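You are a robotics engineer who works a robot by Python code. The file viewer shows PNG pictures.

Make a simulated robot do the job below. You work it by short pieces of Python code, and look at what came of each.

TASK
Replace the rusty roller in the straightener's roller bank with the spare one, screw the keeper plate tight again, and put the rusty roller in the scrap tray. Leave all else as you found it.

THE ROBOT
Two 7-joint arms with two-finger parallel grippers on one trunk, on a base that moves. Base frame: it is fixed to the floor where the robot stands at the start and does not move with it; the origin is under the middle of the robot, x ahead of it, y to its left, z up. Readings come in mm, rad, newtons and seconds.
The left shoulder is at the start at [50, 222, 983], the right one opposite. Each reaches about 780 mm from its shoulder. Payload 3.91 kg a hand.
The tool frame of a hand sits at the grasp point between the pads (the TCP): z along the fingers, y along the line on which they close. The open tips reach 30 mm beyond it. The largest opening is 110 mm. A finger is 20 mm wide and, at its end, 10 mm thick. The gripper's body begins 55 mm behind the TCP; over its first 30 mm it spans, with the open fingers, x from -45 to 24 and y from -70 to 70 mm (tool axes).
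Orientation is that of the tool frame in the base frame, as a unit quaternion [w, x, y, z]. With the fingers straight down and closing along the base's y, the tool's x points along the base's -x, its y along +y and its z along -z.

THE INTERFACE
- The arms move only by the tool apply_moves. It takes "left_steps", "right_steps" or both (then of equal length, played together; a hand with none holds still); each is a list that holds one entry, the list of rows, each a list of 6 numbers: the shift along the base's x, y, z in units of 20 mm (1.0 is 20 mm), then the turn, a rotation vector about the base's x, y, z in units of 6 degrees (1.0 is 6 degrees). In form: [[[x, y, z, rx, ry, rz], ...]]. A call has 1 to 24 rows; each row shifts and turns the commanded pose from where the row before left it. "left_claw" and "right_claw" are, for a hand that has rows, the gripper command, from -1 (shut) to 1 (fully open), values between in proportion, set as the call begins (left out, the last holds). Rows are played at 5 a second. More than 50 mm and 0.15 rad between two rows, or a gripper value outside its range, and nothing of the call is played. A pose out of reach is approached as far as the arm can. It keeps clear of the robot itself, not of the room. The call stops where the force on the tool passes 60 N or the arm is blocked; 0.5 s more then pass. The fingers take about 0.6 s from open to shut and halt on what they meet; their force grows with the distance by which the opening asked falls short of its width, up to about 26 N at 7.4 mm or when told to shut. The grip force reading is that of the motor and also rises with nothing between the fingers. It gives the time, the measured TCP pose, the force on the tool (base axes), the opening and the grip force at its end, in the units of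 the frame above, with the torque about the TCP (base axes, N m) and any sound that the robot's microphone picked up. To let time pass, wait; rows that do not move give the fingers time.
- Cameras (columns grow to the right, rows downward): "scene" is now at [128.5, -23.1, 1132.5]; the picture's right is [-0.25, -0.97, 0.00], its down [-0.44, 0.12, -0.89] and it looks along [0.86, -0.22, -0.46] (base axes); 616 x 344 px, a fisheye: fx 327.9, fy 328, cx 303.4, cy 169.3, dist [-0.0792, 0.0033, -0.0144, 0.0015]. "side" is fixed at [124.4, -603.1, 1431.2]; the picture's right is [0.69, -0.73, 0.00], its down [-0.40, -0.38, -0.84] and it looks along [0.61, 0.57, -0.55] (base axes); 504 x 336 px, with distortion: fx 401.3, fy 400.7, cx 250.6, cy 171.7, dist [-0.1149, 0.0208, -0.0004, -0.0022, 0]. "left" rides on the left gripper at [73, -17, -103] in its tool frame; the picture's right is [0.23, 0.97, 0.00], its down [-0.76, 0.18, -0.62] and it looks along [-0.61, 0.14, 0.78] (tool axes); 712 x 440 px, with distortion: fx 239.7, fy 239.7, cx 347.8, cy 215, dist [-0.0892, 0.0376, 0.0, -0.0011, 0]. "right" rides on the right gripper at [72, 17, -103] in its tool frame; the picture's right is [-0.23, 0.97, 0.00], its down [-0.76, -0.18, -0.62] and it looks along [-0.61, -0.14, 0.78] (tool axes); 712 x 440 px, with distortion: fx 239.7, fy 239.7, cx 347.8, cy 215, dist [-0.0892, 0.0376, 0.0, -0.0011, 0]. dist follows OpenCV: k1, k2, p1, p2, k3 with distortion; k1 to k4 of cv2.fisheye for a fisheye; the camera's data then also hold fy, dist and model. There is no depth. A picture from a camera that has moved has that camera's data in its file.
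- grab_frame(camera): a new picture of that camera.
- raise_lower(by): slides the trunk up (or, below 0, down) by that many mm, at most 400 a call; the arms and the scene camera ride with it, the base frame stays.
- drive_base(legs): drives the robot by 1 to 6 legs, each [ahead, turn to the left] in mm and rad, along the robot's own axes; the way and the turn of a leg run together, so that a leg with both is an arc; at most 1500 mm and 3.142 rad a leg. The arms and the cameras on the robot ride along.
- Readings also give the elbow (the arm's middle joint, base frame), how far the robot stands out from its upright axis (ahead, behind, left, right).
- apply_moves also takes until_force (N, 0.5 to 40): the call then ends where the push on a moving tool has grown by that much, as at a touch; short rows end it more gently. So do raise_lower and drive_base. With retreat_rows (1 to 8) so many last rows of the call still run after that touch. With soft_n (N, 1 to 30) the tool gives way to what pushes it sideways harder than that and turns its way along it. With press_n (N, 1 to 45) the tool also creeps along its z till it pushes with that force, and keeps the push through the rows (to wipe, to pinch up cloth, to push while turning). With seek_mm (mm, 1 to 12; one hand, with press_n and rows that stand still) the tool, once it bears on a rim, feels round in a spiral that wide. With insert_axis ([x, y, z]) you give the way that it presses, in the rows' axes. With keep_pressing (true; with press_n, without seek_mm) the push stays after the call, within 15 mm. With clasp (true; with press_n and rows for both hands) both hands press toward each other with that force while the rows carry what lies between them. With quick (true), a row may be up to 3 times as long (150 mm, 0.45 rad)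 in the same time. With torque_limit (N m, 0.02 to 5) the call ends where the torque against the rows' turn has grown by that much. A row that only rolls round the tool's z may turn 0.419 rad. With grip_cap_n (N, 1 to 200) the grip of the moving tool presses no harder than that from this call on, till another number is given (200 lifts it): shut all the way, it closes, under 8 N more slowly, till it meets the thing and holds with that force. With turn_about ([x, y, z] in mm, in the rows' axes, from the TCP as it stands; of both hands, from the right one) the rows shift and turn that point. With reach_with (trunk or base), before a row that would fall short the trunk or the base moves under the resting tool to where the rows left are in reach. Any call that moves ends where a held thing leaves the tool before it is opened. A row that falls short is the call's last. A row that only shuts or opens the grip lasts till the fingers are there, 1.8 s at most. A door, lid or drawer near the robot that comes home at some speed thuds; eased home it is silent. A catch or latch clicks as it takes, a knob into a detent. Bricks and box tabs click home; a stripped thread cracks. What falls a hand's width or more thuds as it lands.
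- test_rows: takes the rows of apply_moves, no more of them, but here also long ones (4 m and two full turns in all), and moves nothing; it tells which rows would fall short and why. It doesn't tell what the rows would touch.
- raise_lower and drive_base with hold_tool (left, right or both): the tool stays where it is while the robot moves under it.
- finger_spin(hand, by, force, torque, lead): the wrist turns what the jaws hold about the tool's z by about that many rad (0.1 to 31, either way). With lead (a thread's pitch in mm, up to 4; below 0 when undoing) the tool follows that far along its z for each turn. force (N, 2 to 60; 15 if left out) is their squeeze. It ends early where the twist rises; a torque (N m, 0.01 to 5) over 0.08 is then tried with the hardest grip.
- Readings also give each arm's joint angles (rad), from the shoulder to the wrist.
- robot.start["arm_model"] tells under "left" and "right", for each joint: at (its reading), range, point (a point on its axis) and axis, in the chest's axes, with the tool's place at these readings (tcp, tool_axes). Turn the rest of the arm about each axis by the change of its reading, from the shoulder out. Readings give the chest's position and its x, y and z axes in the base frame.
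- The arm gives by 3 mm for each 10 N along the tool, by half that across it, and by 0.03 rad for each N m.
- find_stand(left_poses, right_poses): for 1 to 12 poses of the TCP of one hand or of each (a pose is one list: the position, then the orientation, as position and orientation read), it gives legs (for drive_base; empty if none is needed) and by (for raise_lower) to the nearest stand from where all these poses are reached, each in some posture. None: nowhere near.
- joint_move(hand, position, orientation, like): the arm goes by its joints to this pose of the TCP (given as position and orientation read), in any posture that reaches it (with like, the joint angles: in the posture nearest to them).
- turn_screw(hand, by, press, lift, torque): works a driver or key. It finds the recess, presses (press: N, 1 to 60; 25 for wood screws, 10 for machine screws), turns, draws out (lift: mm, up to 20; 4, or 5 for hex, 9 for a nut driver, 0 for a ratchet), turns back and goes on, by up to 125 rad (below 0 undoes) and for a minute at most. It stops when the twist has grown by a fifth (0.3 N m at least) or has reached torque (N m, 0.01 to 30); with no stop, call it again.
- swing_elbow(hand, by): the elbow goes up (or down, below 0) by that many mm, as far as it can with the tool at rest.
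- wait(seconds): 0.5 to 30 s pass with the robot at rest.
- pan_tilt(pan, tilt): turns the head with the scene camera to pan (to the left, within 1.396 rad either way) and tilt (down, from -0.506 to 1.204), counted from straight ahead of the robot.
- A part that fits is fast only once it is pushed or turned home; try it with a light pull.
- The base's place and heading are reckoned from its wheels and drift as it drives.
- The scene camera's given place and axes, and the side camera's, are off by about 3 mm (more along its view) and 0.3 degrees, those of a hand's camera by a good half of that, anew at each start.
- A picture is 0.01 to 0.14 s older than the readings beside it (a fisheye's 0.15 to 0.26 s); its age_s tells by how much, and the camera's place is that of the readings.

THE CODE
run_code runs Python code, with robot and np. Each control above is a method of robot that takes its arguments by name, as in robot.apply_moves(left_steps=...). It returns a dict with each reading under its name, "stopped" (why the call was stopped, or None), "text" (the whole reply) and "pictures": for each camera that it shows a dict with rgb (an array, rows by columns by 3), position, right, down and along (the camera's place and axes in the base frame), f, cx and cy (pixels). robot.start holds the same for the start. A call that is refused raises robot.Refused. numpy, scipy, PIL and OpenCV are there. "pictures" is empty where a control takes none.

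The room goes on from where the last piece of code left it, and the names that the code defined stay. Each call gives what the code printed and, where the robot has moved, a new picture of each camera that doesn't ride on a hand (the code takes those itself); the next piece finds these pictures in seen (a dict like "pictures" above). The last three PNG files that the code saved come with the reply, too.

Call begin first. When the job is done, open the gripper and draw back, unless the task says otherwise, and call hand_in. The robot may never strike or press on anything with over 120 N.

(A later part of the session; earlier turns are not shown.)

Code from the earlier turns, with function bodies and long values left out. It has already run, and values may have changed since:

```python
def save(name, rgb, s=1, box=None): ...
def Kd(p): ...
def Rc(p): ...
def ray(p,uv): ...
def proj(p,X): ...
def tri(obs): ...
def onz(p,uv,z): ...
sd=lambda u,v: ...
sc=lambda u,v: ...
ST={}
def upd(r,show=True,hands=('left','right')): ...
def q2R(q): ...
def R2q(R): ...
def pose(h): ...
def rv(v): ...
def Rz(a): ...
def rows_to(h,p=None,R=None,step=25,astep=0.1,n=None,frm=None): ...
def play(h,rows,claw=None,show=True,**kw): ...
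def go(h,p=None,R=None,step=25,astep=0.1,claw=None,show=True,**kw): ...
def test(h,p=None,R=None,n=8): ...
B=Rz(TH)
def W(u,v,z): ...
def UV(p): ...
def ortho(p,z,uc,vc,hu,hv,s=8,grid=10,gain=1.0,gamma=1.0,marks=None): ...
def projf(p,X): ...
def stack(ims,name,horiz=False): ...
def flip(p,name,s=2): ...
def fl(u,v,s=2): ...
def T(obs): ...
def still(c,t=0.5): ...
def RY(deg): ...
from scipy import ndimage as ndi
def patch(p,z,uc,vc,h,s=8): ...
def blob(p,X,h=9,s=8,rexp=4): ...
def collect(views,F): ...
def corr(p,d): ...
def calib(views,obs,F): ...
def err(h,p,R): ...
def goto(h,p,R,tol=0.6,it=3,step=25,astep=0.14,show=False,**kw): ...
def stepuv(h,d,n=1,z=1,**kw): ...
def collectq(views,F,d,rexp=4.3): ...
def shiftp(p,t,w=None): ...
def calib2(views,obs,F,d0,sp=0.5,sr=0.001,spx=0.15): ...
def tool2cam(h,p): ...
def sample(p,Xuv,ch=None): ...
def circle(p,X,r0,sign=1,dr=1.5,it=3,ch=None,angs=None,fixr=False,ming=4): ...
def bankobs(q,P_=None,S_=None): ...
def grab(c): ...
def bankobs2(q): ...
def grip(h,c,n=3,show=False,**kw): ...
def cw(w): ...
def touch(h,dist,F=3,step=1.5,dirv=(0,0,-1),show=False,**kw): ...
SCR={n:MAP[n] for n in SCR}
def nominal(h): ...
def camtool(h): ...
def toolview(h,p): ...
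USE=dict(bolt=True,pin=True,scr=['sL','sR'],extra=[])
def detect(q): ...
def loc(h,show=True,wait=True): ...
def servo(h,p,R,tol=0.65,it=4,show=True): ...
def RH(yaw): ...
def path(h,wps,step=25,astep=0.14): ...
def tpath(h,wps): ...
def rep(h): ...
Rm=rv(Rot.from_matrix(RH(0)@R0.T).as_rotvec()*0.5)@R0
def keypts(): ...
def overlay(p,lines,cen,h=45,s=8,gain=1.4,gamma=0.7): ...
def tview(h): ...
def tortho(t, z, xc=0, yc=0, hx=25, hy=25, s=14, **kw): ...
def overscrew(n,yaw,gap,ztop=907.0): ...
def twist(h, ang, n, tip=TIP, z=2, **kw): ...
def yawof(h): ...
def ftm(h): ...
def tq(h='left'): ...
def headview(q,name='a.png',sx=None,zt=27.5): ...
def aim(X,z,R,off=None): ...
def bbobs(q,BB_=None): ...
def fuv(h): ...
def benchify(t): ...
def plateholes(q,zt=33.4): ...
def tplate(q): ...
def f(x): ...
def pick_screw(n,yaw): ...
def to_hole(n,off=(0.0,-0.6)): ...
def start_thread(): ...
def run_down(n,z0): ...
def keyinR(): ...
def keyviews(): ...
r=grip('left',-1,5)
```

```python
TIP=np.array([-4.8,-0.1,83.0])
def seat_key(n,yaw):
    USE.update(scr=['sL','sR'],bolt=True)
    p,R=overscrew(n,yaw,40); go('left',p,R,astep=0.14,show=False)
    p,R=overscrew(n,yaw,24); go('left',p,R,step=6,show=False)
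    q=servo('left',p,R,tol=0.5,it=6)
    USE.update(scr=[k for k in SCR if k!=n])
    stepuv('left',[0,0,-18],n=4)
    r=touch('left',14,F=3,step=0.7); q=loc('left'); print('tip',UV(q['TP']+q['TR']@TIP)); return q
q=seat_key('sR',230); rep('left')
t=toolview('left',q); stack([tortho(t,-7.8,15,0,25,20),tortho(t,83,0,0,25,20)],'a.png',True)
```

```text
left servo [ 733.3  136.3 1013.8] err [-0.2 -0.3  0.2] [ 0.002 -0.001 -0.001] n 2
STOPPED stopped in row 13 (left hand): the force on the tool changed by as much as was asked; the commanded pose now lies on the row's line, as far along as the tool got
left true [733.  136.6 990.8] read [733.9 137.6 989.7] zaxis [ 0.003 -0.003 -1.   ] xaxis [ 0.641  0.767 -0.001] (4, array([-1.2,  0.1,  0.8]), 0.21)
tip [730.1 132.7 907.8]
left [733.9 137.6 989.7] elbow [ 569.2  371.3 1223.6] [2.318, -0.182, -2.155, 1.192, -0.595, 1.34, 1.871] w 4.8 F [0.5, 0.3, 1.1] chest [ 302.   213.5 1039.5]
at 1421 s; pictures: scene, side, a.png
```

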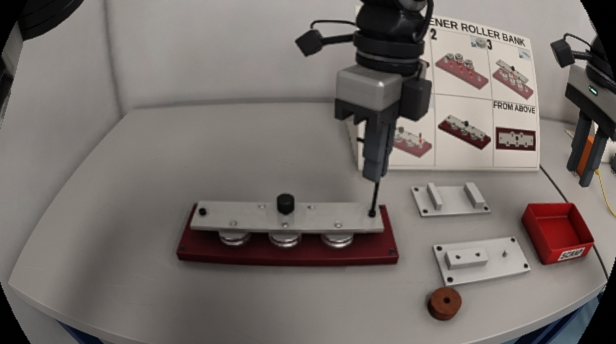

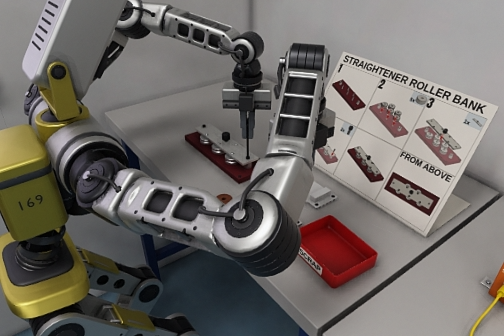

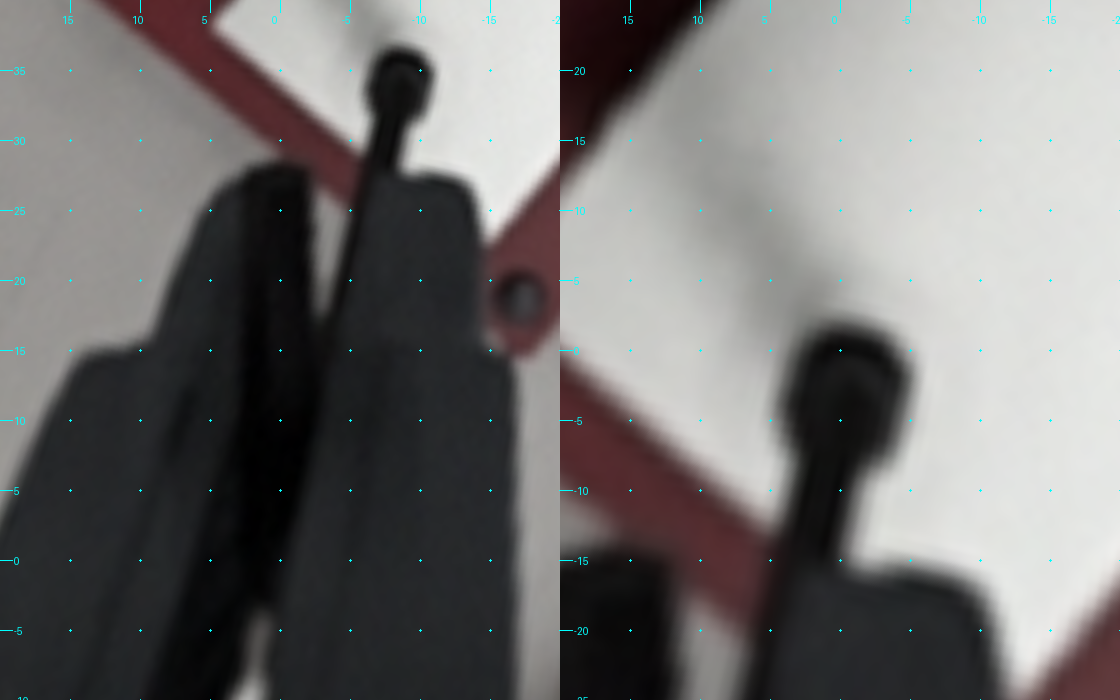

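```python
def drop_in(maxn=14):
    global r
    z0=pose('left')[0][2]
    for k in range(maxn):
        r=twist('left',-0.1,2,z=2,press_n=4); tq()
        if pose('left')[0][2]<987.6 or r['left_ft_torque'][2]>0.12: break
drop_in()
q=loc('left'); print('tip',UV(q['TP']+q['TR']@TIP))
```

```text
-135.8 [733.9 137.2 989.7] [0.5, -0.7, 3.0] [0.04, -0.07, -0.05] 4.8 25.4 None {}
-141.6 [733.7 136.8 989.6] [1.6, 0.3, 4.4] [-0.08, -0.09, 0.03] 4.8 26.3 None {}
-147.3 [733.9 136.8 989.5] [1.3, -1.3, 3.4] [-0.09, -0.15, 0.01] 4.8 25.9 None {}
-153.2 [735.6 136.3 987.3] [1.8, -2.4, 1.9] [-0.15, -0.14, 0.08] 4.8 26.7 None {}
left true [733.8 135.6 987.6] read [735.6 136.3 987.3] zaxis [ 0.003 -0.006 -1.   ] xaxis [0.891 0.454 0.   ] (5, array([-1.3, -0.2,  1.3]), 0.08)
tip [729.8 133.  904.6]
at 1425 s; pictures: scene, side
```

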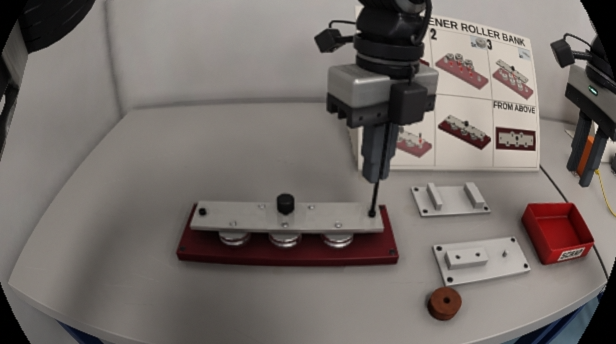

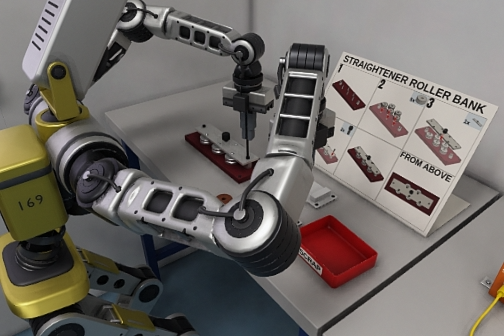

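```python
def axT(n=3):
    global r
    Ts=[]
    for i in range(n):
        if i: r=play('left',[[0]*6],show=False)
        d=pose('left')[1]@TIP/1000; F=np.array(r['left_ft_force']); Ts.append(r['left_ft_torque'][2]-(d[0]*F[1]-d[1]*F[0]))
    return float(np.mean(Ts))
def extras(r): return {k:v for k,v in r.items() if not k.startswith(('left_','right_','left ','right ','chest','head','trunk','robot x','stands','pictures','text','time_s')) and v is not None}
def tighten(target,maxn=40,step=0.07):
    global r
    log=[]
    for k in range(maxn):
        r=twist('left',-step,1,z=2); ex=extras(r); T_=axT(3); ex.update(extras(r)); log.append((yawof('left')%360,T_,r['left_width']))
        print(round(log[-1][0],1),'T',round(T_,3),'w',r['left_width'],'z',pose('left')[0][2],'F',fuv('left'),ex or '')
        if np.mean([l[1] for l in log[-2:]])>=target or r['left_width']>5.5 or ex or pose('left')[0][2]>989: break
    return log
r=twist('left',0.0,1,z=3,press_n=3); tq()
LR=tighten(0.32)
q=loc('left'); t=toolview('left',q); stack([tortho(t,-7.8,15,0,25,20),tortho(t,83,0,0,25,20)],'a.png',True)
```

```text
-153.2 [735.6 136.3 987.3] [0.9, -2.5, 3.4] [-0.18, -0.11, 0.02] 4.8 26.1 None {}
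203.0 T -0.01 w 4.8 z 987.3 F [ 2.4 -1.6  4.1] 
198.9 T 0.033 w 4.9 z 987.3 F [ 2.7 -3.2  3.6] 
194.7 T 0.048 w 4.9 z 987.3 F [ 2.4 -2.8  2.6] 
191.1 T 0.05 w 4.9 z 987.2 F [ 2.8 -3.8  3.3] 
186.9 T 0.082 w 4.9 z 987.2 F [ 3.5 -3.5  2.9] 
182.8 T 0.072 w 4.9 z 987.2 F [ 2.2 -4.8  3.4] 
178.7 T 0.077 w 4.9 z 987.2 F [ 2.5 -5.   3.3] 
175.0 T 0.07 w 4.9 z 986.6 F [ 1.8 -5.   3.2] 
171.1 T 0.104 w 4.9 z 986.6 F [ 1.5 -6.8  3.8] 
166.9 T 0.114 w 4.9 z 988.1 F [ 2.6 -6.6  3.1] 
162.7 T 0.11 w 4.9 z 988.1 F [ 2.4 -6.6  3. ] 
158.7 T 0.128 w 4.9 z 988.1 F [ 1.8 -6.9  5.9] 
154.7 T 0.148 w 4.9 z 986.9 F [ 1.5 -7.4  5.4] 
150.8 T 0.137 w 4.9 z 986.1 F [-0.5 -7.6  3.1] 
146.7 T 0.152 w 4.9 z 986.8 F [-0.8 -7.6  2.4] 
142.8 T 0.158 w 4.9 z 987.6 F [-1.5 -7.   3.3] 
138.9 T 0.144 w 4.9 z 987.6 F [-2.5 -7.6  3.4] 
134.9 T 0.209 w 4.9 z 987.6 F [-2.1 -7.1  2.8] 
130.9 T 0.196 w 4.9 z 987.6 F [-3.3 -8.   3. ] 
126.8 T 0.171 w 4.7 z 987.6 F [-2.6 -6.8  3.9] 
122.8 T 0.21 w 4.6 z 987.6 F [-3.8 -6.8  3.3] 
118.9 T 0.207 w 4.6 z 987.0 F [-3.  -7.2  4.2] 
114.8 T 0.227 w 4.6 z 987.0 F [-3.3 -6.3  4. ] 
110.8 T 0.203 w 4.6 z 987.0 F [-5.1 -5.8  4.7] 
106.7 T 0.239 w 4.6 z 987.9 F [-5.1 -6.   4.1] 
102.8 T 0.267 w 4.6 z 987.6 F [-3.4 -6.8  4. ] 
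98.9 T 0.292 w 4.7 z 987.6 F [-4.8 -6.7  3.4] 
94.7 T 0.278 w 5.2 z 987.6 F [-5.2 -5.7  4. ] 
91.0 T 0.326 w 5.2 z 986.6 F [-5.2 -6.4  3.8] 
87.0 T 0.327 w 5.3 z 986.6 F [-5.7 -5.1  4.5] 
left true [732.1 133.4 987.4] read [733.6 133.9 986.6] zaxis [-0.017 -0.008 -1.   ] xaxis [-0.05  -0.999  0.009] (3, array([-1.8, -0.1,  0.1]), 0.12)
at 1468 s; pictures: scene, side, a.png
```

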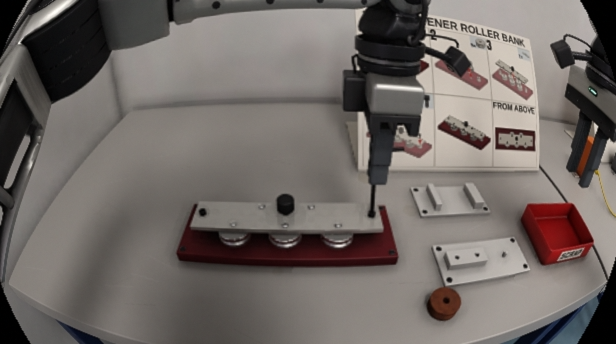

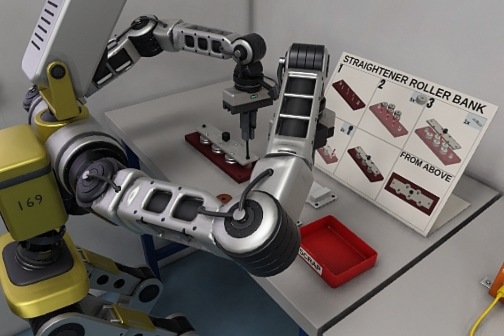

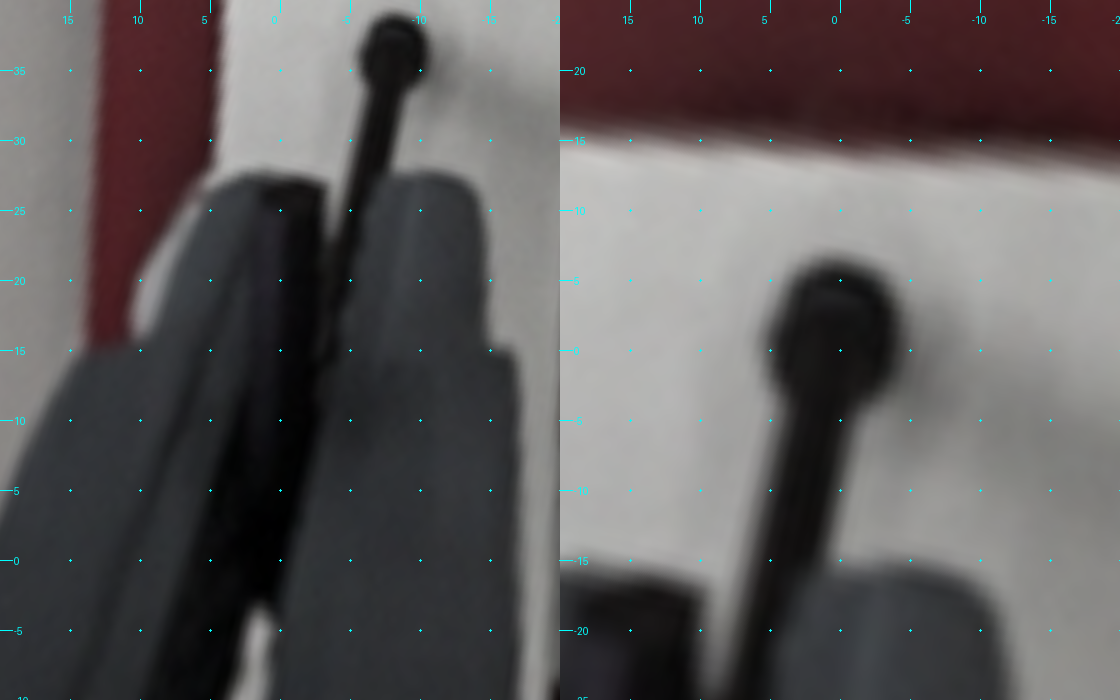

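```python
def null_lat(h='left',n=2,k=5.0):
    for i in range(n):
        play(h,[[0]*6]*3,show=False); F=fuv(h); d=np.clip(np.round(F[:2]/k),-2,2)
        if not d.any(): break
        stepuv(h,[d[0],d[1],0],z=2)
    return fuv(h)
r=twist('left',0.14,2,z=2); tq()
print(null_lat(n=3)); print(axT(3)); tq()
r=touch('left',10,F=8,step=1.0,dirv=(0,0,1)); tq()
stepuv('left',[0,0,40],n=4)
go('left',W(690,230,1060),RY(60),astep=0.14,show=False)
go('left',W(650,233,1080),RY(0),astep=0.14,show=False)
t=tview('left'); print(ST['left_width'])
stack([tortho(t,-7.8,15,0,25,20),tortho(t,83,0,0,25,20)],'a.png',True)
```

```text
94.1 [733.6 135.6 986.1] [-5.5, -2.9, 3.8] [-0.2, 0.5, 0.02] 4.6 25.9 None {}
[-2.6 -0.9  4.9]
-0.02286466013202641
94.2 [731.3 134.7 987.3] [-3.2, -0.7, 4.6] [-0.04, 0.22, -0.03] 4.6 25.7 None {}
94.4 [733.9 135.2 994.6] [0.2, 0.1, 0.1] [-0.01, 0.01, -0.02] 4.5 25.6 None {}
4.5
at 1481 s; pictures: scene, side, a.png
```

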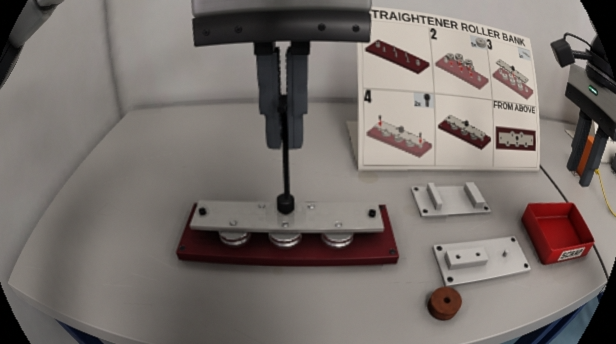

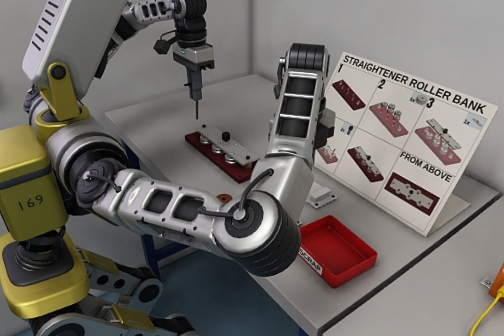

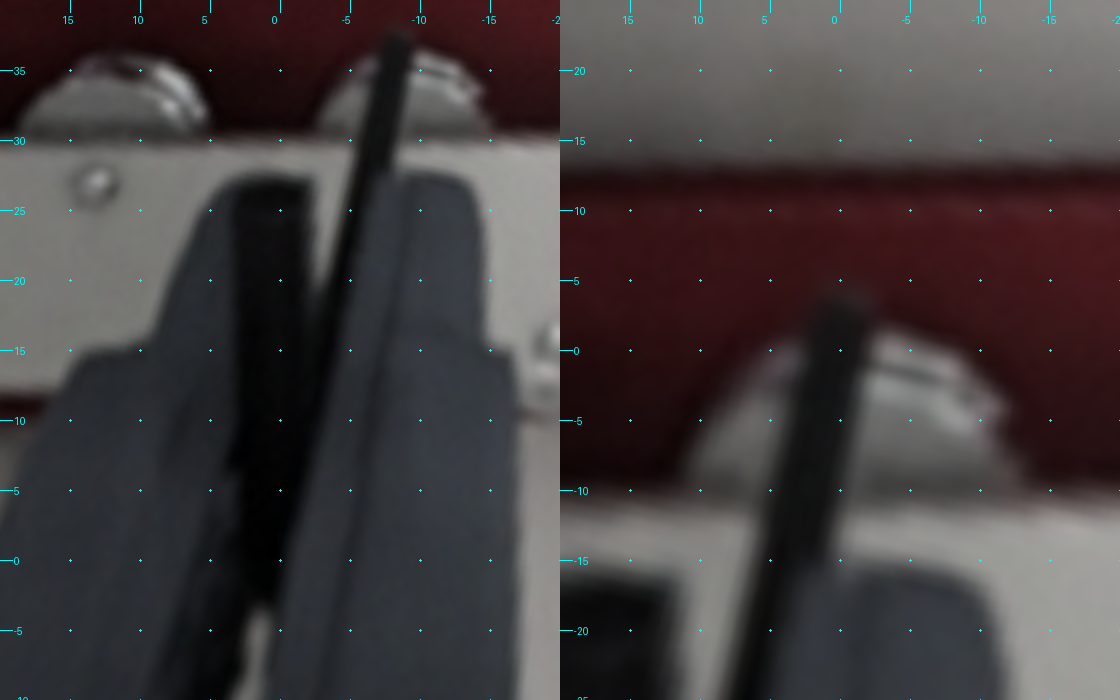

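```python
def meet():
    go('left',W(680,260,1090),RY(0),astep=0.14,show=False)
    go('right',W(660,-60,1040),RY(-160),astep=0.14,show=False)
    go('right',W(680,40,1030),RY(-240),astep=0.14,show=False)
    grip('right',cw(24),2)
    go('right',W(680,100,1030),Rm,astep=0.12,show=False)
    go('right',W(680,150,1030),RH(0),astep=0.12,show=False)
    go('left',W(678,233,1080),RY(0),astep=0.14,show=False)
    go('right',W(680,186,1030),RH(0),step=10,show=False);rep('right');rep('left')
def shaft(zR,x0=-12,x1=28):
    tr=benchify(tview('right')); xs=np.arange(x0,x1,2.); ys=np.arange(-12,12,0.05); out=[]
    Xs=np.stack([np.repeat(xs[:,None],len(ys),1),np.repeat(ys[None],len(xs),0),np.full((len(xs),len(ys)),zR)],-1)
    g,_=sample(tr,Xs)
    for x,row in zip(xs,g):
        m=row<(row.min()+np.percentile(row,80))/2; lab,n=ndi.label(m)
        c=[(ys[lab==k+1].mean(),(lab==k+1).sum()*.05) for k in range(n)]; c=[a for a in c if 4<a[1]<7]
        if c: out.append((x,min(c,key=lambda a:abs(a[0]))[0]))
    o=np.array(out); k=np.polyfit(o[:,0],o[:,1],1); print('shaft y = %.2f + %.4f x'%(k[1],k[0]),len(o)); return k
meet(); print(keyinR())
k=shaft(47)
tortho(tview('right'),47,5,0,35,20,s=10,gain=1.3).save('a.png')
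```

```text
right [ 679.7  186.5 1029.4] elbow [ 530.4 -251.5 1029.6] [1.506, 1.035, -1.529, 2.11, -0.049, 0.478, 1.587] w 23.5 F [-0.4, 0.1, -0.3] chest [ 302.2  212.3 1039.1]
left [ 679.2  233.3 1079.1] elbow [ 591.8  497.7 1202.3] [2.155, 0.262, -1.527, 1.524, -1.011, 1.777, -1.829] w 4.5 F [-0.5, 0.1, -0.8] chest [ 302.2  212.3 1039.1]
[[ 33.2  -4.5  46.9]
 [-19.8  -3.8  46.8]]
shaft y = -0.65 + 0.0724 x 20
at 1493 s; pictures: scene, side, a.png
```

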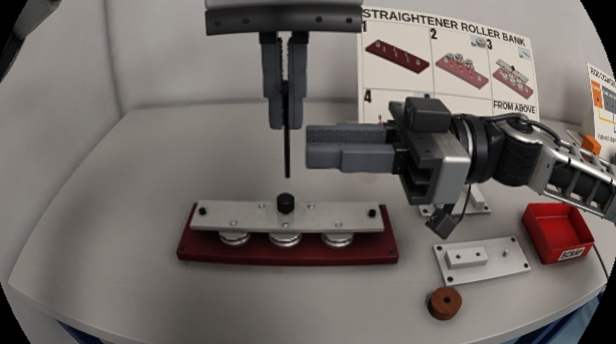

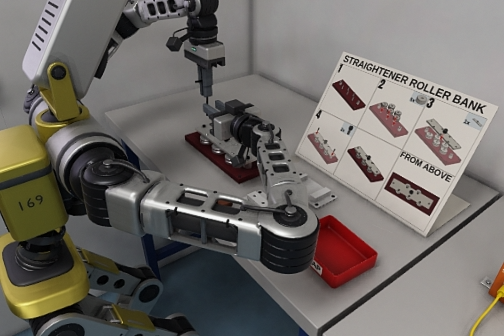

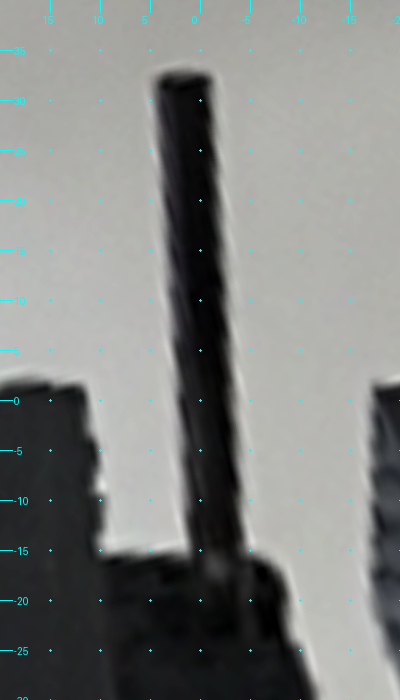

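```python
pl,Rl=pose('left'); piv=pl+np.array([0,0,-50.]); Q=rv(B@np.array([0,-0.0724,0]))
play('left',rows_to('left',piv+Q@(pl-piv),Q@Rl,n=1)+[[0]*6]*2,show=False)
k=shaft(47)
dy=k[1]+0.55
stepuv('right',[-round(dy),0,0],z=1) if abs(dy)>0.6 else None
stepuv('right',[0,24,0],n=8,until_force=3); grip('right',cw(13),3); print(keyinR())
k=shaft(22,x0=0,x1=30); keyviews()
```

```text
shaft y = -0.57 + 0.0073 x 20
[[ 32.1  -6.   21. ]
 [-20.8  -1.8  21.1]]
shaft y = -1.11 + 0.0080 x 15
at 1499 s; pictures: scene, side, a.png
```

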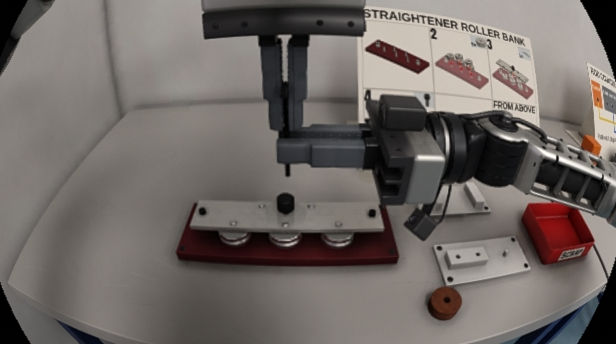

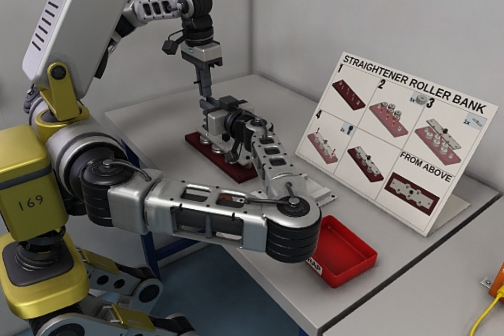

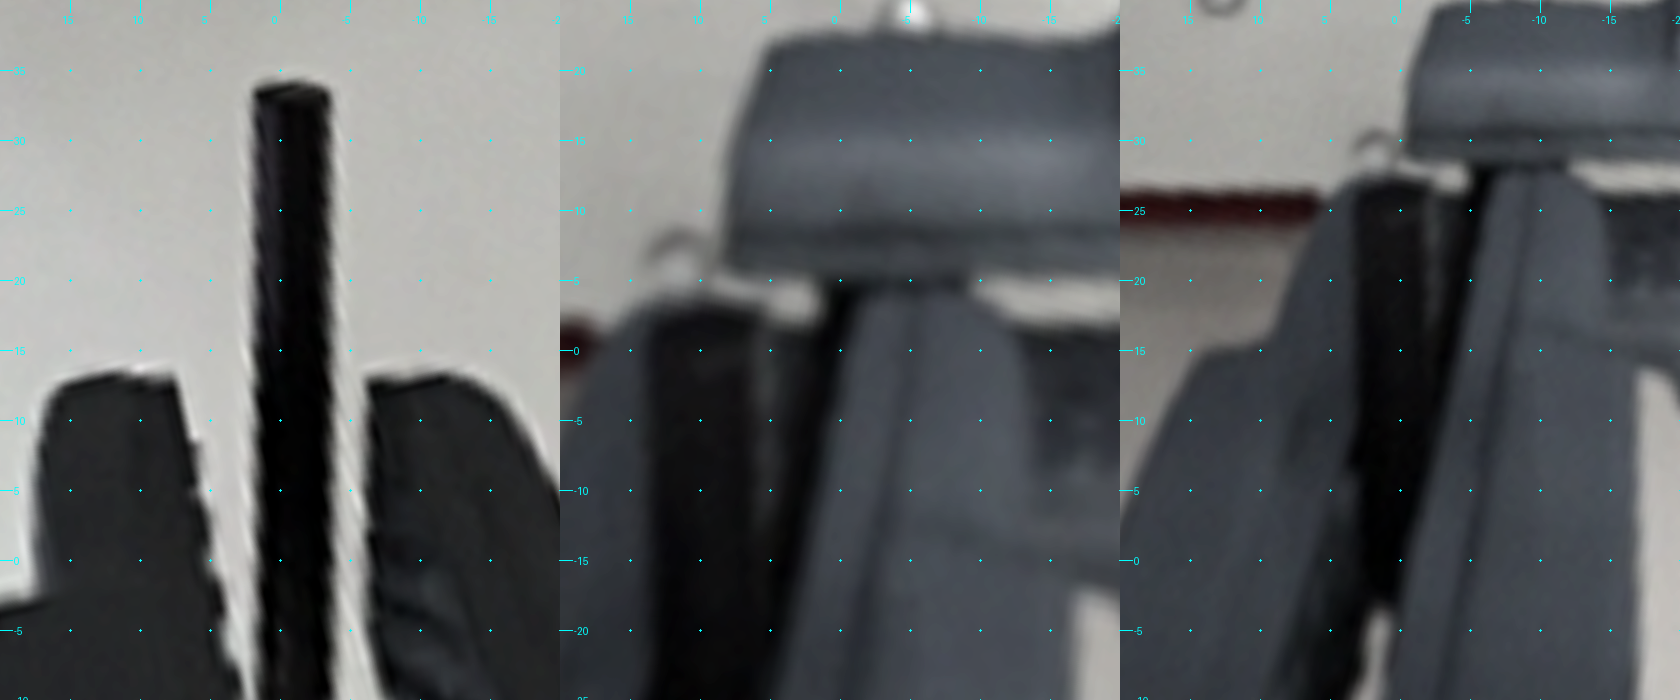

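```python
r=grip('right',-1,5,grip_cap_n=200); upd(r)
if 3<r['right_width']<6.5 and r['right_grasp_force']>20:
    grip('left',cw(13),3)
    pl,Rl=pose('left'); play('left',rows_to('left',None,RY(0),n=1)+[[0]*6]*2,show=False)
    keyviews(); rep('left'); print(pose('left')[1].round(3), pose('right')[1].round(3))
```

```text
l p [706.1, 107.5, 1081.0] q [0.035, 0.091, 0.995, -0.001] F [-0.8, -0.6, -0.4] T [0.0, 0.01, -0.03] w 4.5 g 26.1
r p [707.2, 86.1, 1030.5] q [0.543, -0.451, 0.542, 0.455] F [1.4, -0.1, 0.6] T [0.02, 0.05, -0.02] w 4.5 g 25.6
   {'time_s': 1500.5, "right joints allow a turn about the tool's z of": [2.443, -5.585]}
left [ 675.5  232.4 1080.2] elbow [ 592.6  501.7 1200.8] [2.154, 0.269, -1.518, 1.539, -1.005, 1.773, -1.813] w 12.5 F [-0.8, 0.5, -0.1] chest [ 302.2  212.4 1039.1]
[[-0.984  0.179  0.002]
 [ 0.179  0.984 -0.004]
 [-0.002 -0.004 -1.   ]] [[ 0.    -0.984  0.179]
 [ 0.004  0.179  0.984]
 [-1.     0.     0.004]]
at 1503 s; pictures: scene, side, a.png
```

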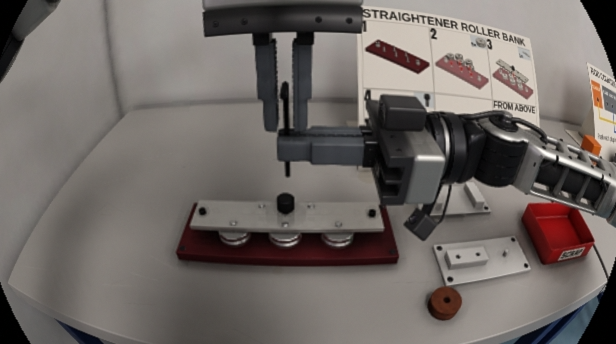

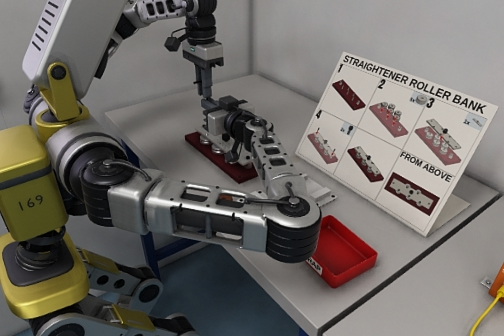

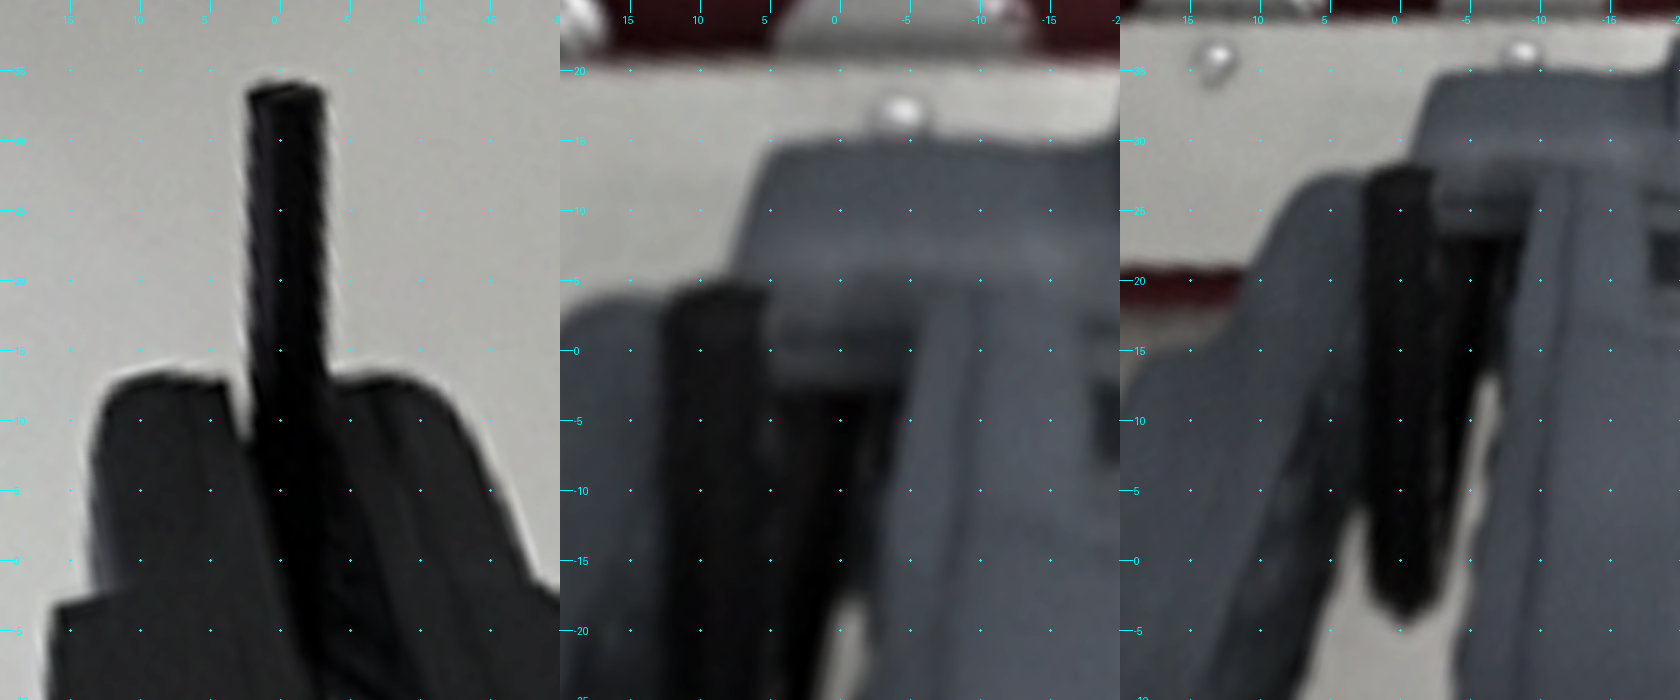

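```python
r=grip('left',-1,5); upd(r)
if 3<r['left_width']<6.5 and r['left_grasp_force']>20:
    grip('right',cw(24),4); stepuv('right',[0,-25,0],n=4); k=shaft(47)
    stepuv('right',[0,-40,0],n=3)
    go('right',W(670,20,1040),Rm,astep=0.12,show=False)
    go('right',W(660,-40,1040),RY(-240),astep=0.12,show=False)
    go('left',W(700,330,1050),RY(100),astep=0.14,show=False)
    go('left',W(728,348,1030),RY(230),astep=0.14,show=False); rep('left')
    USE.update(scr=['sL','sR']); q=loc('left'); t=toolview('left',q)
    stack([tortho(t,-7.8,15,0,25,20),tortho(t,83,0,0,25,20)],'a.png',True)
```

```text
l p [706.3, 107.0, 1080.2] q [0.001, 0.09, 0.996, -0.002] F [-0.3, 0.5, -0.1] T [0.03, 0.02, -0.02] w 4.5 g 26.4
r p [707.0, 86.1, 1030.4] q [0.544, -0.451, 0.543, 0.454] F [0.5, 0.3, -0.3] T [0.01, 0.03, 0.02] w 4.5 g 26.0
   {'time_s': 1504.7, "left joints allow a turn about the tool's z of": [1.222, -5.411]}
shaft y = -0.12 + 0.0029 x 20
left [ 727.5  348.3 1029.4] elbow [ 527.7  551.9 1247.6] [2.468, 0.447, -2.206, 1.639, -0.791, 1.422, 1.721] w 4.5 F [0.3, 0.0, -0.4] chest [ 302.7  214.2 1039.9]
left true [ 727.5  346.8 1028.6] read [ 727.1  348.2 1029.6] zaxis [ 0.002  0.001 -1.   ] xaxis [0.645 0.764 0.002] (4, array([-1.4, -0. ,  0.1]), 0.21)
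at 1520 s; pictures: scene, side, a.png
```

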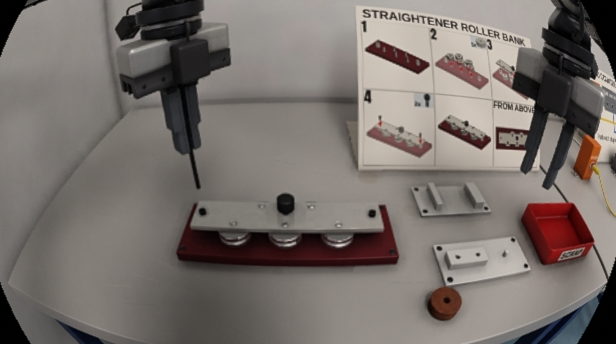

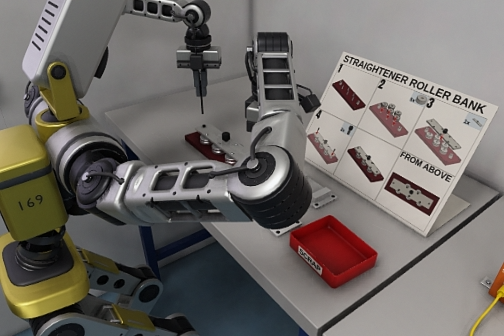

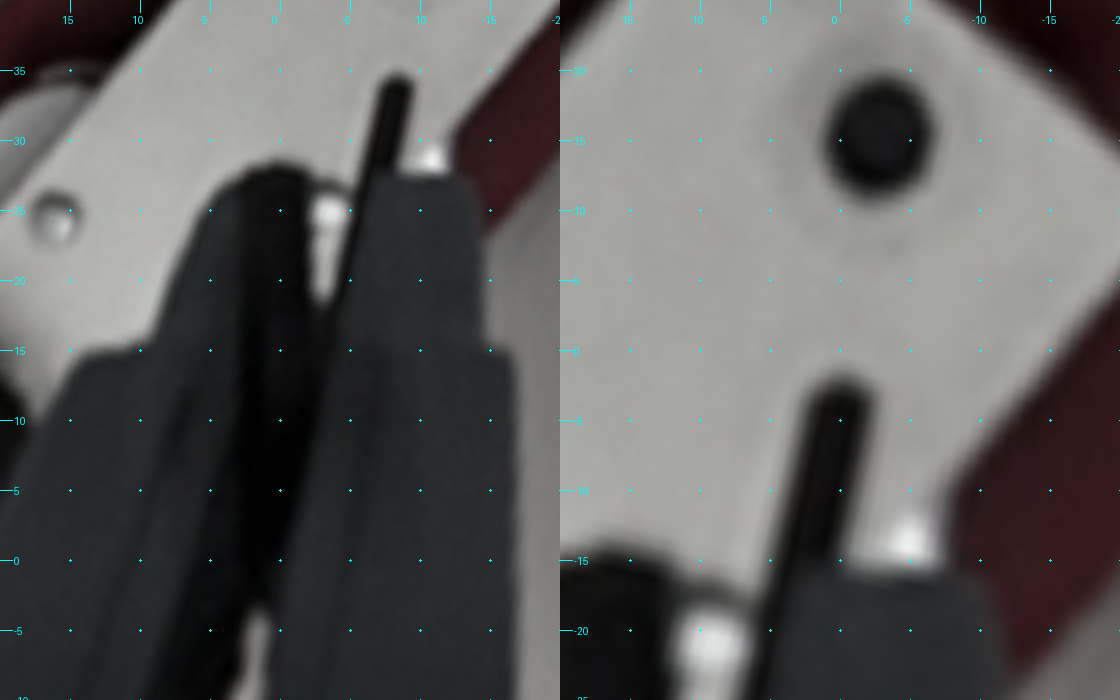

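```python
TIP=np.array([-4.2,0.05,83.0])
ACC=np.zeros(2)
def twist(h,ang,n,z=2,**kw):
    global ACC
    R0=pose(h)[1]; d=UV((R0@TIP-Rz(ang)@R0@TIP)*100)[:2]/100
    F=fuv(h)[:2]; ACC=ACC+d+np.where(np.abs(F)>1.5,F,0)*0.08
    mv=np.round(ACC); ACC=ACC-mv; dd=B@np.array([mv[0],mv[1],0])/20/n
    rows=[[float(dd[0]),float(dd[1]),0,0,0,float(ang/n/np.radians(6))]]*n+[[0]*6]*z
    return play(h,rows,show=False,**kw)
q=seat_key('sL',230); tq()
if pose('left')[0][2]>988.2: drop_in()
q=loc('left'); print('tip',UV(q['TP']+q['TR']@TIP))
```

```text
left servo [ 731.2  351.2 1012.5] err [-0.2  0.7  1.5] [-0.     0.001  0.004] n 6
STOPPED stopped in row 11 (left hand): the force on the tool changed by as much as was asked; the commanded pose now lies on the row's line, as far along as the tool got
left true [731.1 351.9 990.8] read [732.1 352.7 990.5] zaxis [ 0.003  0.002 -1.   ] xaxis [0.638 0.77  0.003] (4, array([-1. , -0. ,  0.6]), 0.1)
tip [728.8 348.8 907.8]
-130.1 [732.1 352.7 990.5] [0.8, 0.5, 1.4] [0.03, -0.05, -0.02] 4.5 25.6 None {}
-135.5 [732.3 353.1 990.2] [1.4, 2.3, 4.6] [0.17, 0.01, 0.01] 4.5 26.0 None {}
-141.3 [732.2 353.  989.9] [0.0, 1.1, 4.0] [0.13, -0.01, 0.02] 4.5 26.1 None {}
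-147.3 [732.1 351.6 988.6] [0.6, 2.7, 4.2] [0.15, 0.01, -0.02] 4.5 26.1 None {}
-152.9 [732.5 351.6 988.5] [0.1, 2.0, 4.8] [0.14, -0.06, -0.01] 4.5 25.7 None {}
-158.5 [735.4 349.1 987.1] [0.2, 0.8, 4.0] [0.04, -0.01, 0.04] 4.5 25.9 None {}
left true [733.  350.3 987.5] read [735.4 349.1 987.1] zaxis [-0.003  0.    -1.   ] xaxis [ 0.929  0.369 -0.002] (7, array([-1.5,  0.5,  1.5]), 0.09)
tip [728.9 348.7 904.5]
at 1538 s; pictures: scene, side
```

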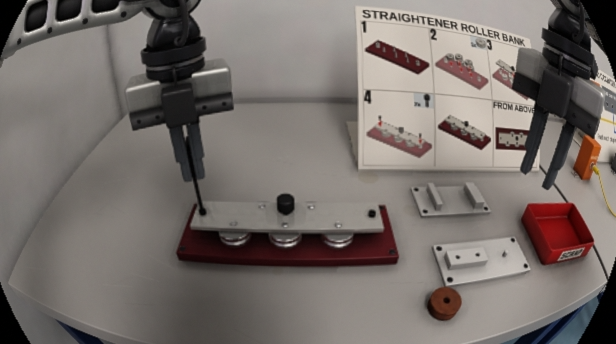

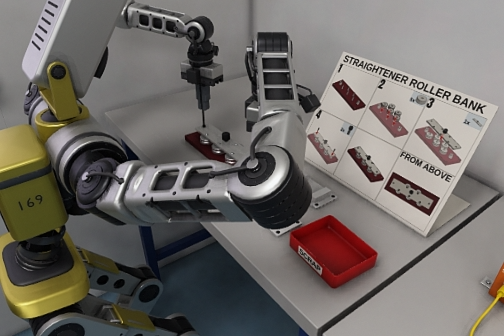

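```python
LL=tighten(0.325)
q=loc('left'); t=toolview('left',q); stack([tortho(t,-7.8,15,0,25,20),tortho(t,83,0,0,25,20)],'a.png',True)
```

```text
197.7 T 0.004 w 4.5 z 986.9 F [1.4 0.5 3.4] 
193.7 T 0.029 w 4.5 z 987.0 F [0.3 2.  4.6] 
189.7 T 0.047 w 4.5 z 987.0 F [0.2 2.1 3.8] 
185.6 T 0.069 w 4.5 z 987.0 F [0.4 0.2 4.4] 
181.3 T 0.085 w 4.5 z 987.0 F [1.  0.8 4.2] 
177.3 T 0.073 w 4.5 z 985.6 F [0.2 0.4 4.1] 
173.6 T 0.105 w 4.5 z 985.6 F [0.8 0.2 4.6] 
169.5 T 0.109 w 4.6 z 986.5 F [-0.2  0.7  4.3] 
165.7 T 0.121 w 4.6 z 986.5 F [-0.2 -0.8  4.7] 
161.5 T 0.122 w 4.6 z 986.5 F [ 0.1 -0.6  4. ] 
157.7 T 0.145 w 4.6 z 988.2 F [0.2 0.  4.5] 
153.6 T 0.163 w 4.6 z 988.2 F [0.6 0.6 3.4] 
149.7 T 0.15 w 4.6 z 986.9 F [ 1.7 -1.2  3.9] 
145.6 T 0.169 w 4.6 z 986.9 F [ 0.9 -1.7  4.1] 
141.6 T 0.177 w 4.6 z 986.5 F [0.2 0.1 3.5] 
137.8 T 0.174 w 4.6 z 986.5 F [ 0.1 -1.1  4.4] 
133.8 T 0.208 w 4.6 z 986.5 F [-0.1 -0.4  4.2] 
129.7 T 0.177 w 4.4 z 986.8 F [ 0.4 -0.2  3.9] 
125.7 T 0.201 w 4.7 z 986.7 F [-0.1 -0.2  4.1] 
121.7 T 0.231 w 4.7 z 986.7 F [-0.2  0.2  4.1] 
117.6 T 0.191 w 4.7 z 986.0 F [-0.3 -0.1  4. ] 
113.9 T 0.252 w 4.7 z 986.0 F [ 0.4 -0.6  3.4] 
109.7 T 0.301 w 4.7 z 986.0 F [-1.1 -2.1  4.2] 
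105.6 T 0.284 w 4.8 z 987.2 F [ 0.2 -0.5  4.3] 
101.8 T 0.334 w 4.8 z 986.1 F [0.1 0.4 4.2] 
97.6 T 0.284 w 4.8 z 986.0 F [-2.5 -0.   4. ] 
94.0 T 0.28 w 4.8 z 986.1 F [-0.5 -1.3  4.4] 
89.8 T 0.323 w 4.6 z 985.8 F [-0.9  0.5  3.9] 
85.7 T 0.304 w 4.9 z 985.8 F [-0.4 -0.2  4.9] 
81.8 T 0.364 w 5.1 z 985.8 F [-1.3 -1.3  4.7] 
left true [728.1 343.7 987.6] read [729.6 343.8 985.8] zaxis [-0.008 -0.005 -1.   ] xaxis [-0.137 -0.991  0.006] (4, array([-1.6,  0.4,  1.2]), 0.08)
at 1579 s; pictures: scene, side, a.png
```

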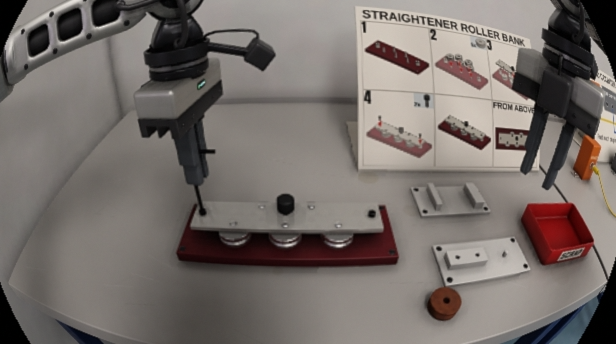

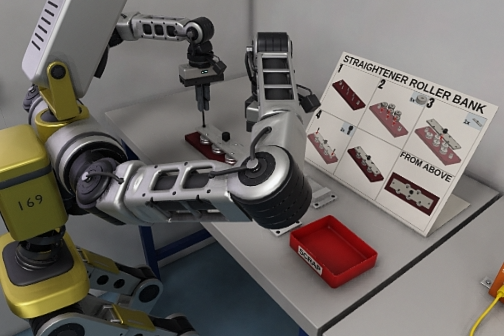

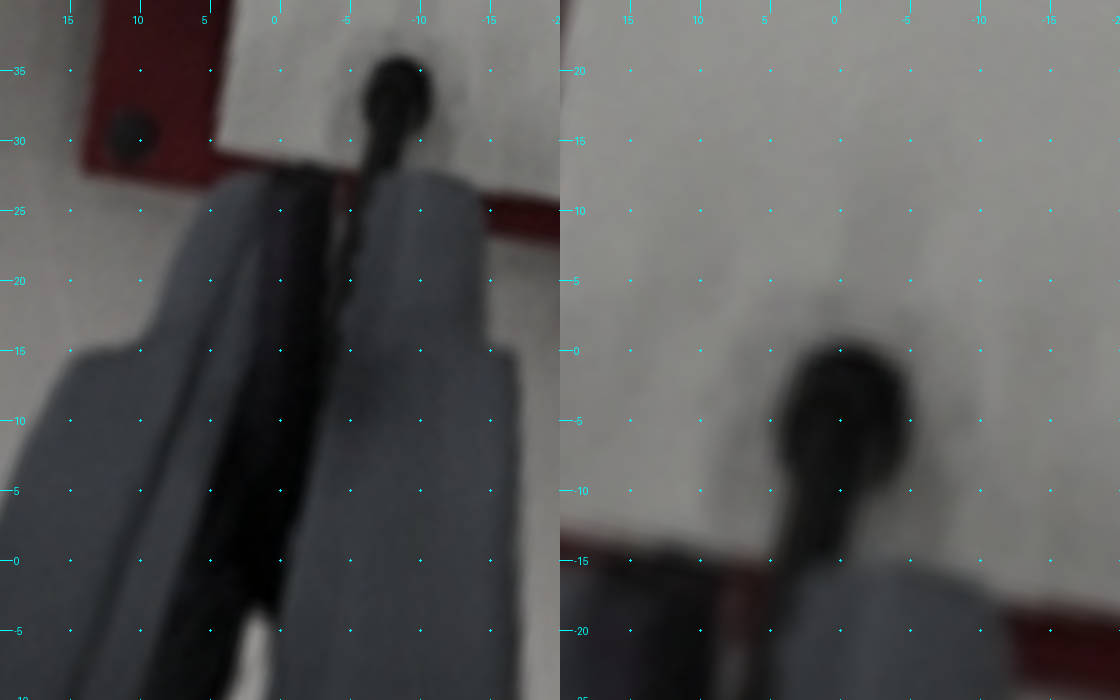

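```python
def ease_out():
    global r
    r=twist('left',0.15,2,z=2); tq(); y=yawof('left')%360
    null_lat(n=2); print('rest torque',round(axT(3),3))
    r=touch('left',10,F=8,step=1.0,dirv=(0,0,1)); tq()
    stepuv('left',[0,0,38],n=4); return y
yL=ease_out()
go('left',W(728,250,1035),RY(150),astep=0.14,show=False)
go('left',W(730,135,1032),RY(215),astep=0.14,show=False)
USE.update(scr=['sL','sR']); q=loc('left'); t=toolview('left',q)
stack([tortho(t,-7.8,15,0,25,20),tortho(t,83,0,0,25,20)],'a.png',True)
```

```text
89.7 [730.  343.7 985.7] [0.5, -0.6, 4.0] [-0.04, -0.02, -0.03] 4.5 25.9 None {}
rest torque -0.014
89.8 [730.9 343.6 994.6] [-0.4, -0.3, -0.3] [0.0, -0.01, 0.02] 4.4 26.3 None {}
left true [ 727.8  135.1 1031.2] read [ 728.4  136.  1030.7] zaxis [ 0.001  0.002 -1.   ] xaxis [0.815 0.579 0.002] (5, array([-1.2,  0.2,  1. ]), 0.11)
at 1590 s; pictures: scene, side, a.png
```

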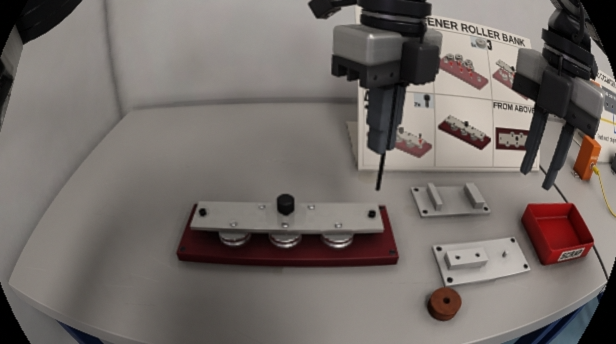

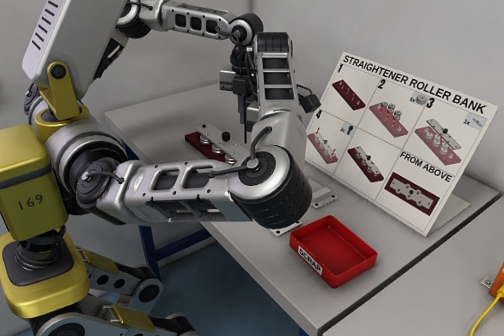

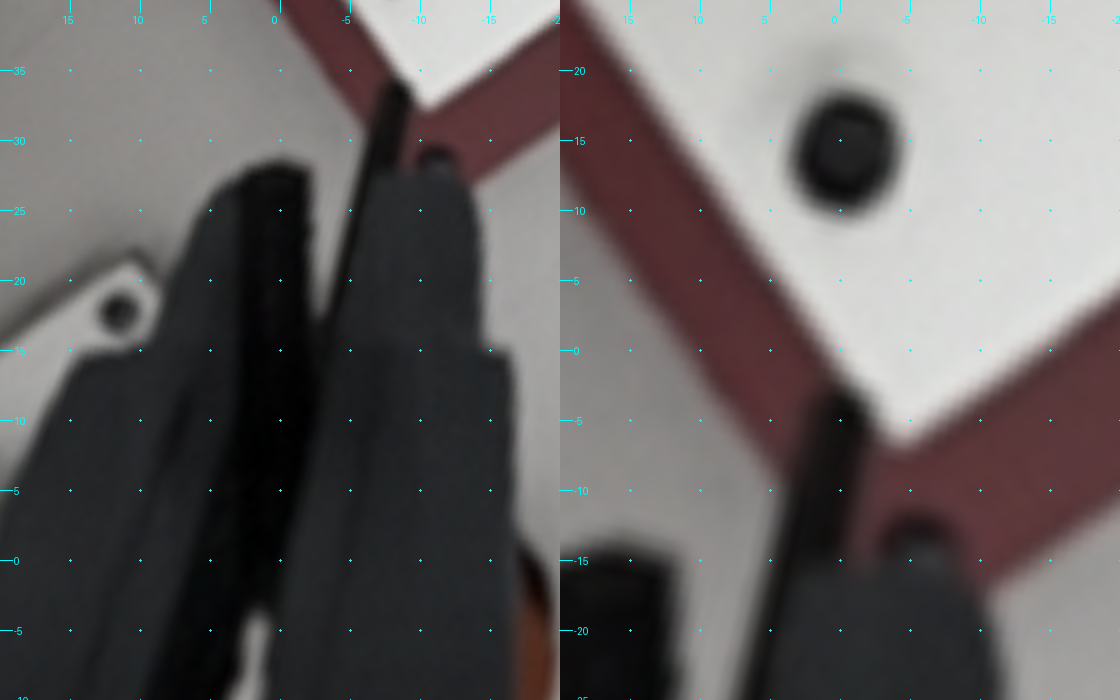

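```python
TIP=np.array([-5.1,0.05,83.0]); ACC=np.zeros(2)
q=seat_key('sR',215); tq()
if pose('left')[0][2]>988.4: drop_in()
r=twist('left',0.0,1,z=3,press_n=3); tq()
def tighten2(target,maxn=10,step=0.035):
    global r
    for k in range(maxn):
        r=twist('left',-step,1,z=2); ex=extras(r); T_=axT(4); ex.update(extras(r))
        print(round(yawof('left')%360,1),'T',round(T_,3),'w',r['left_width'],'z',pose('left')[0][2],'F',fuv('left'),ex or '')
        if T_>=target or r['left_width']>5.5 or ex: break
tighten2(0.30)
```

```text
left servo [ 735.   135.8 1014.2] err [-0.9 -0.4 -0.2] [0.    0.001 0.002] n 6
STOPPED stopped in row 13 (left hand): the force on the tool changed by as much as was asked; the commanded pose now lies on the row's line, as far along as the tool got
left true [734.6 135.3 989.5] read [734.8 135.2 989.5] zaxis [-0.004  0.001 -1.   ] xaxis [ 0.82   0.572 -0.003] (4, array([-1.4, -0.1,  0.7]), 0.13)
tip [730.1 132.4 906.5]
-145.1 [734.8 135.2 989.5] [-2.6, 0.4, 0.4] [0.02, 0.15, 0.0] 4.4 26.4 None {}
-150.5 [736.6 134.6 986.2] [-1.9, 0.9, 3.4] [0.0, 0.21, -0.01] 4.4 26.2 None {}
-150.6 [736.6 134.5 986.1] [-2.1, 0.6, 2.6] [0.01, 0.18, 0.0] 4.4 26.1 None {}
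207.6 T 0.105 w 4.4 z 986.6 F [-1.2 -0.6  2.6] 
205.7 T 0.163 w 4.5 z 986.6 F [-1.5  0.7  2.9] 
204.0 T 0.263 w 4.7 z 986.2 F [-0.5 -0.4  2.9] 
202.2 T 0.314 w 4.9 z 986.2 F [-0.9 -0.8  2.4]
at 1611 s; pictures: scene, side
```

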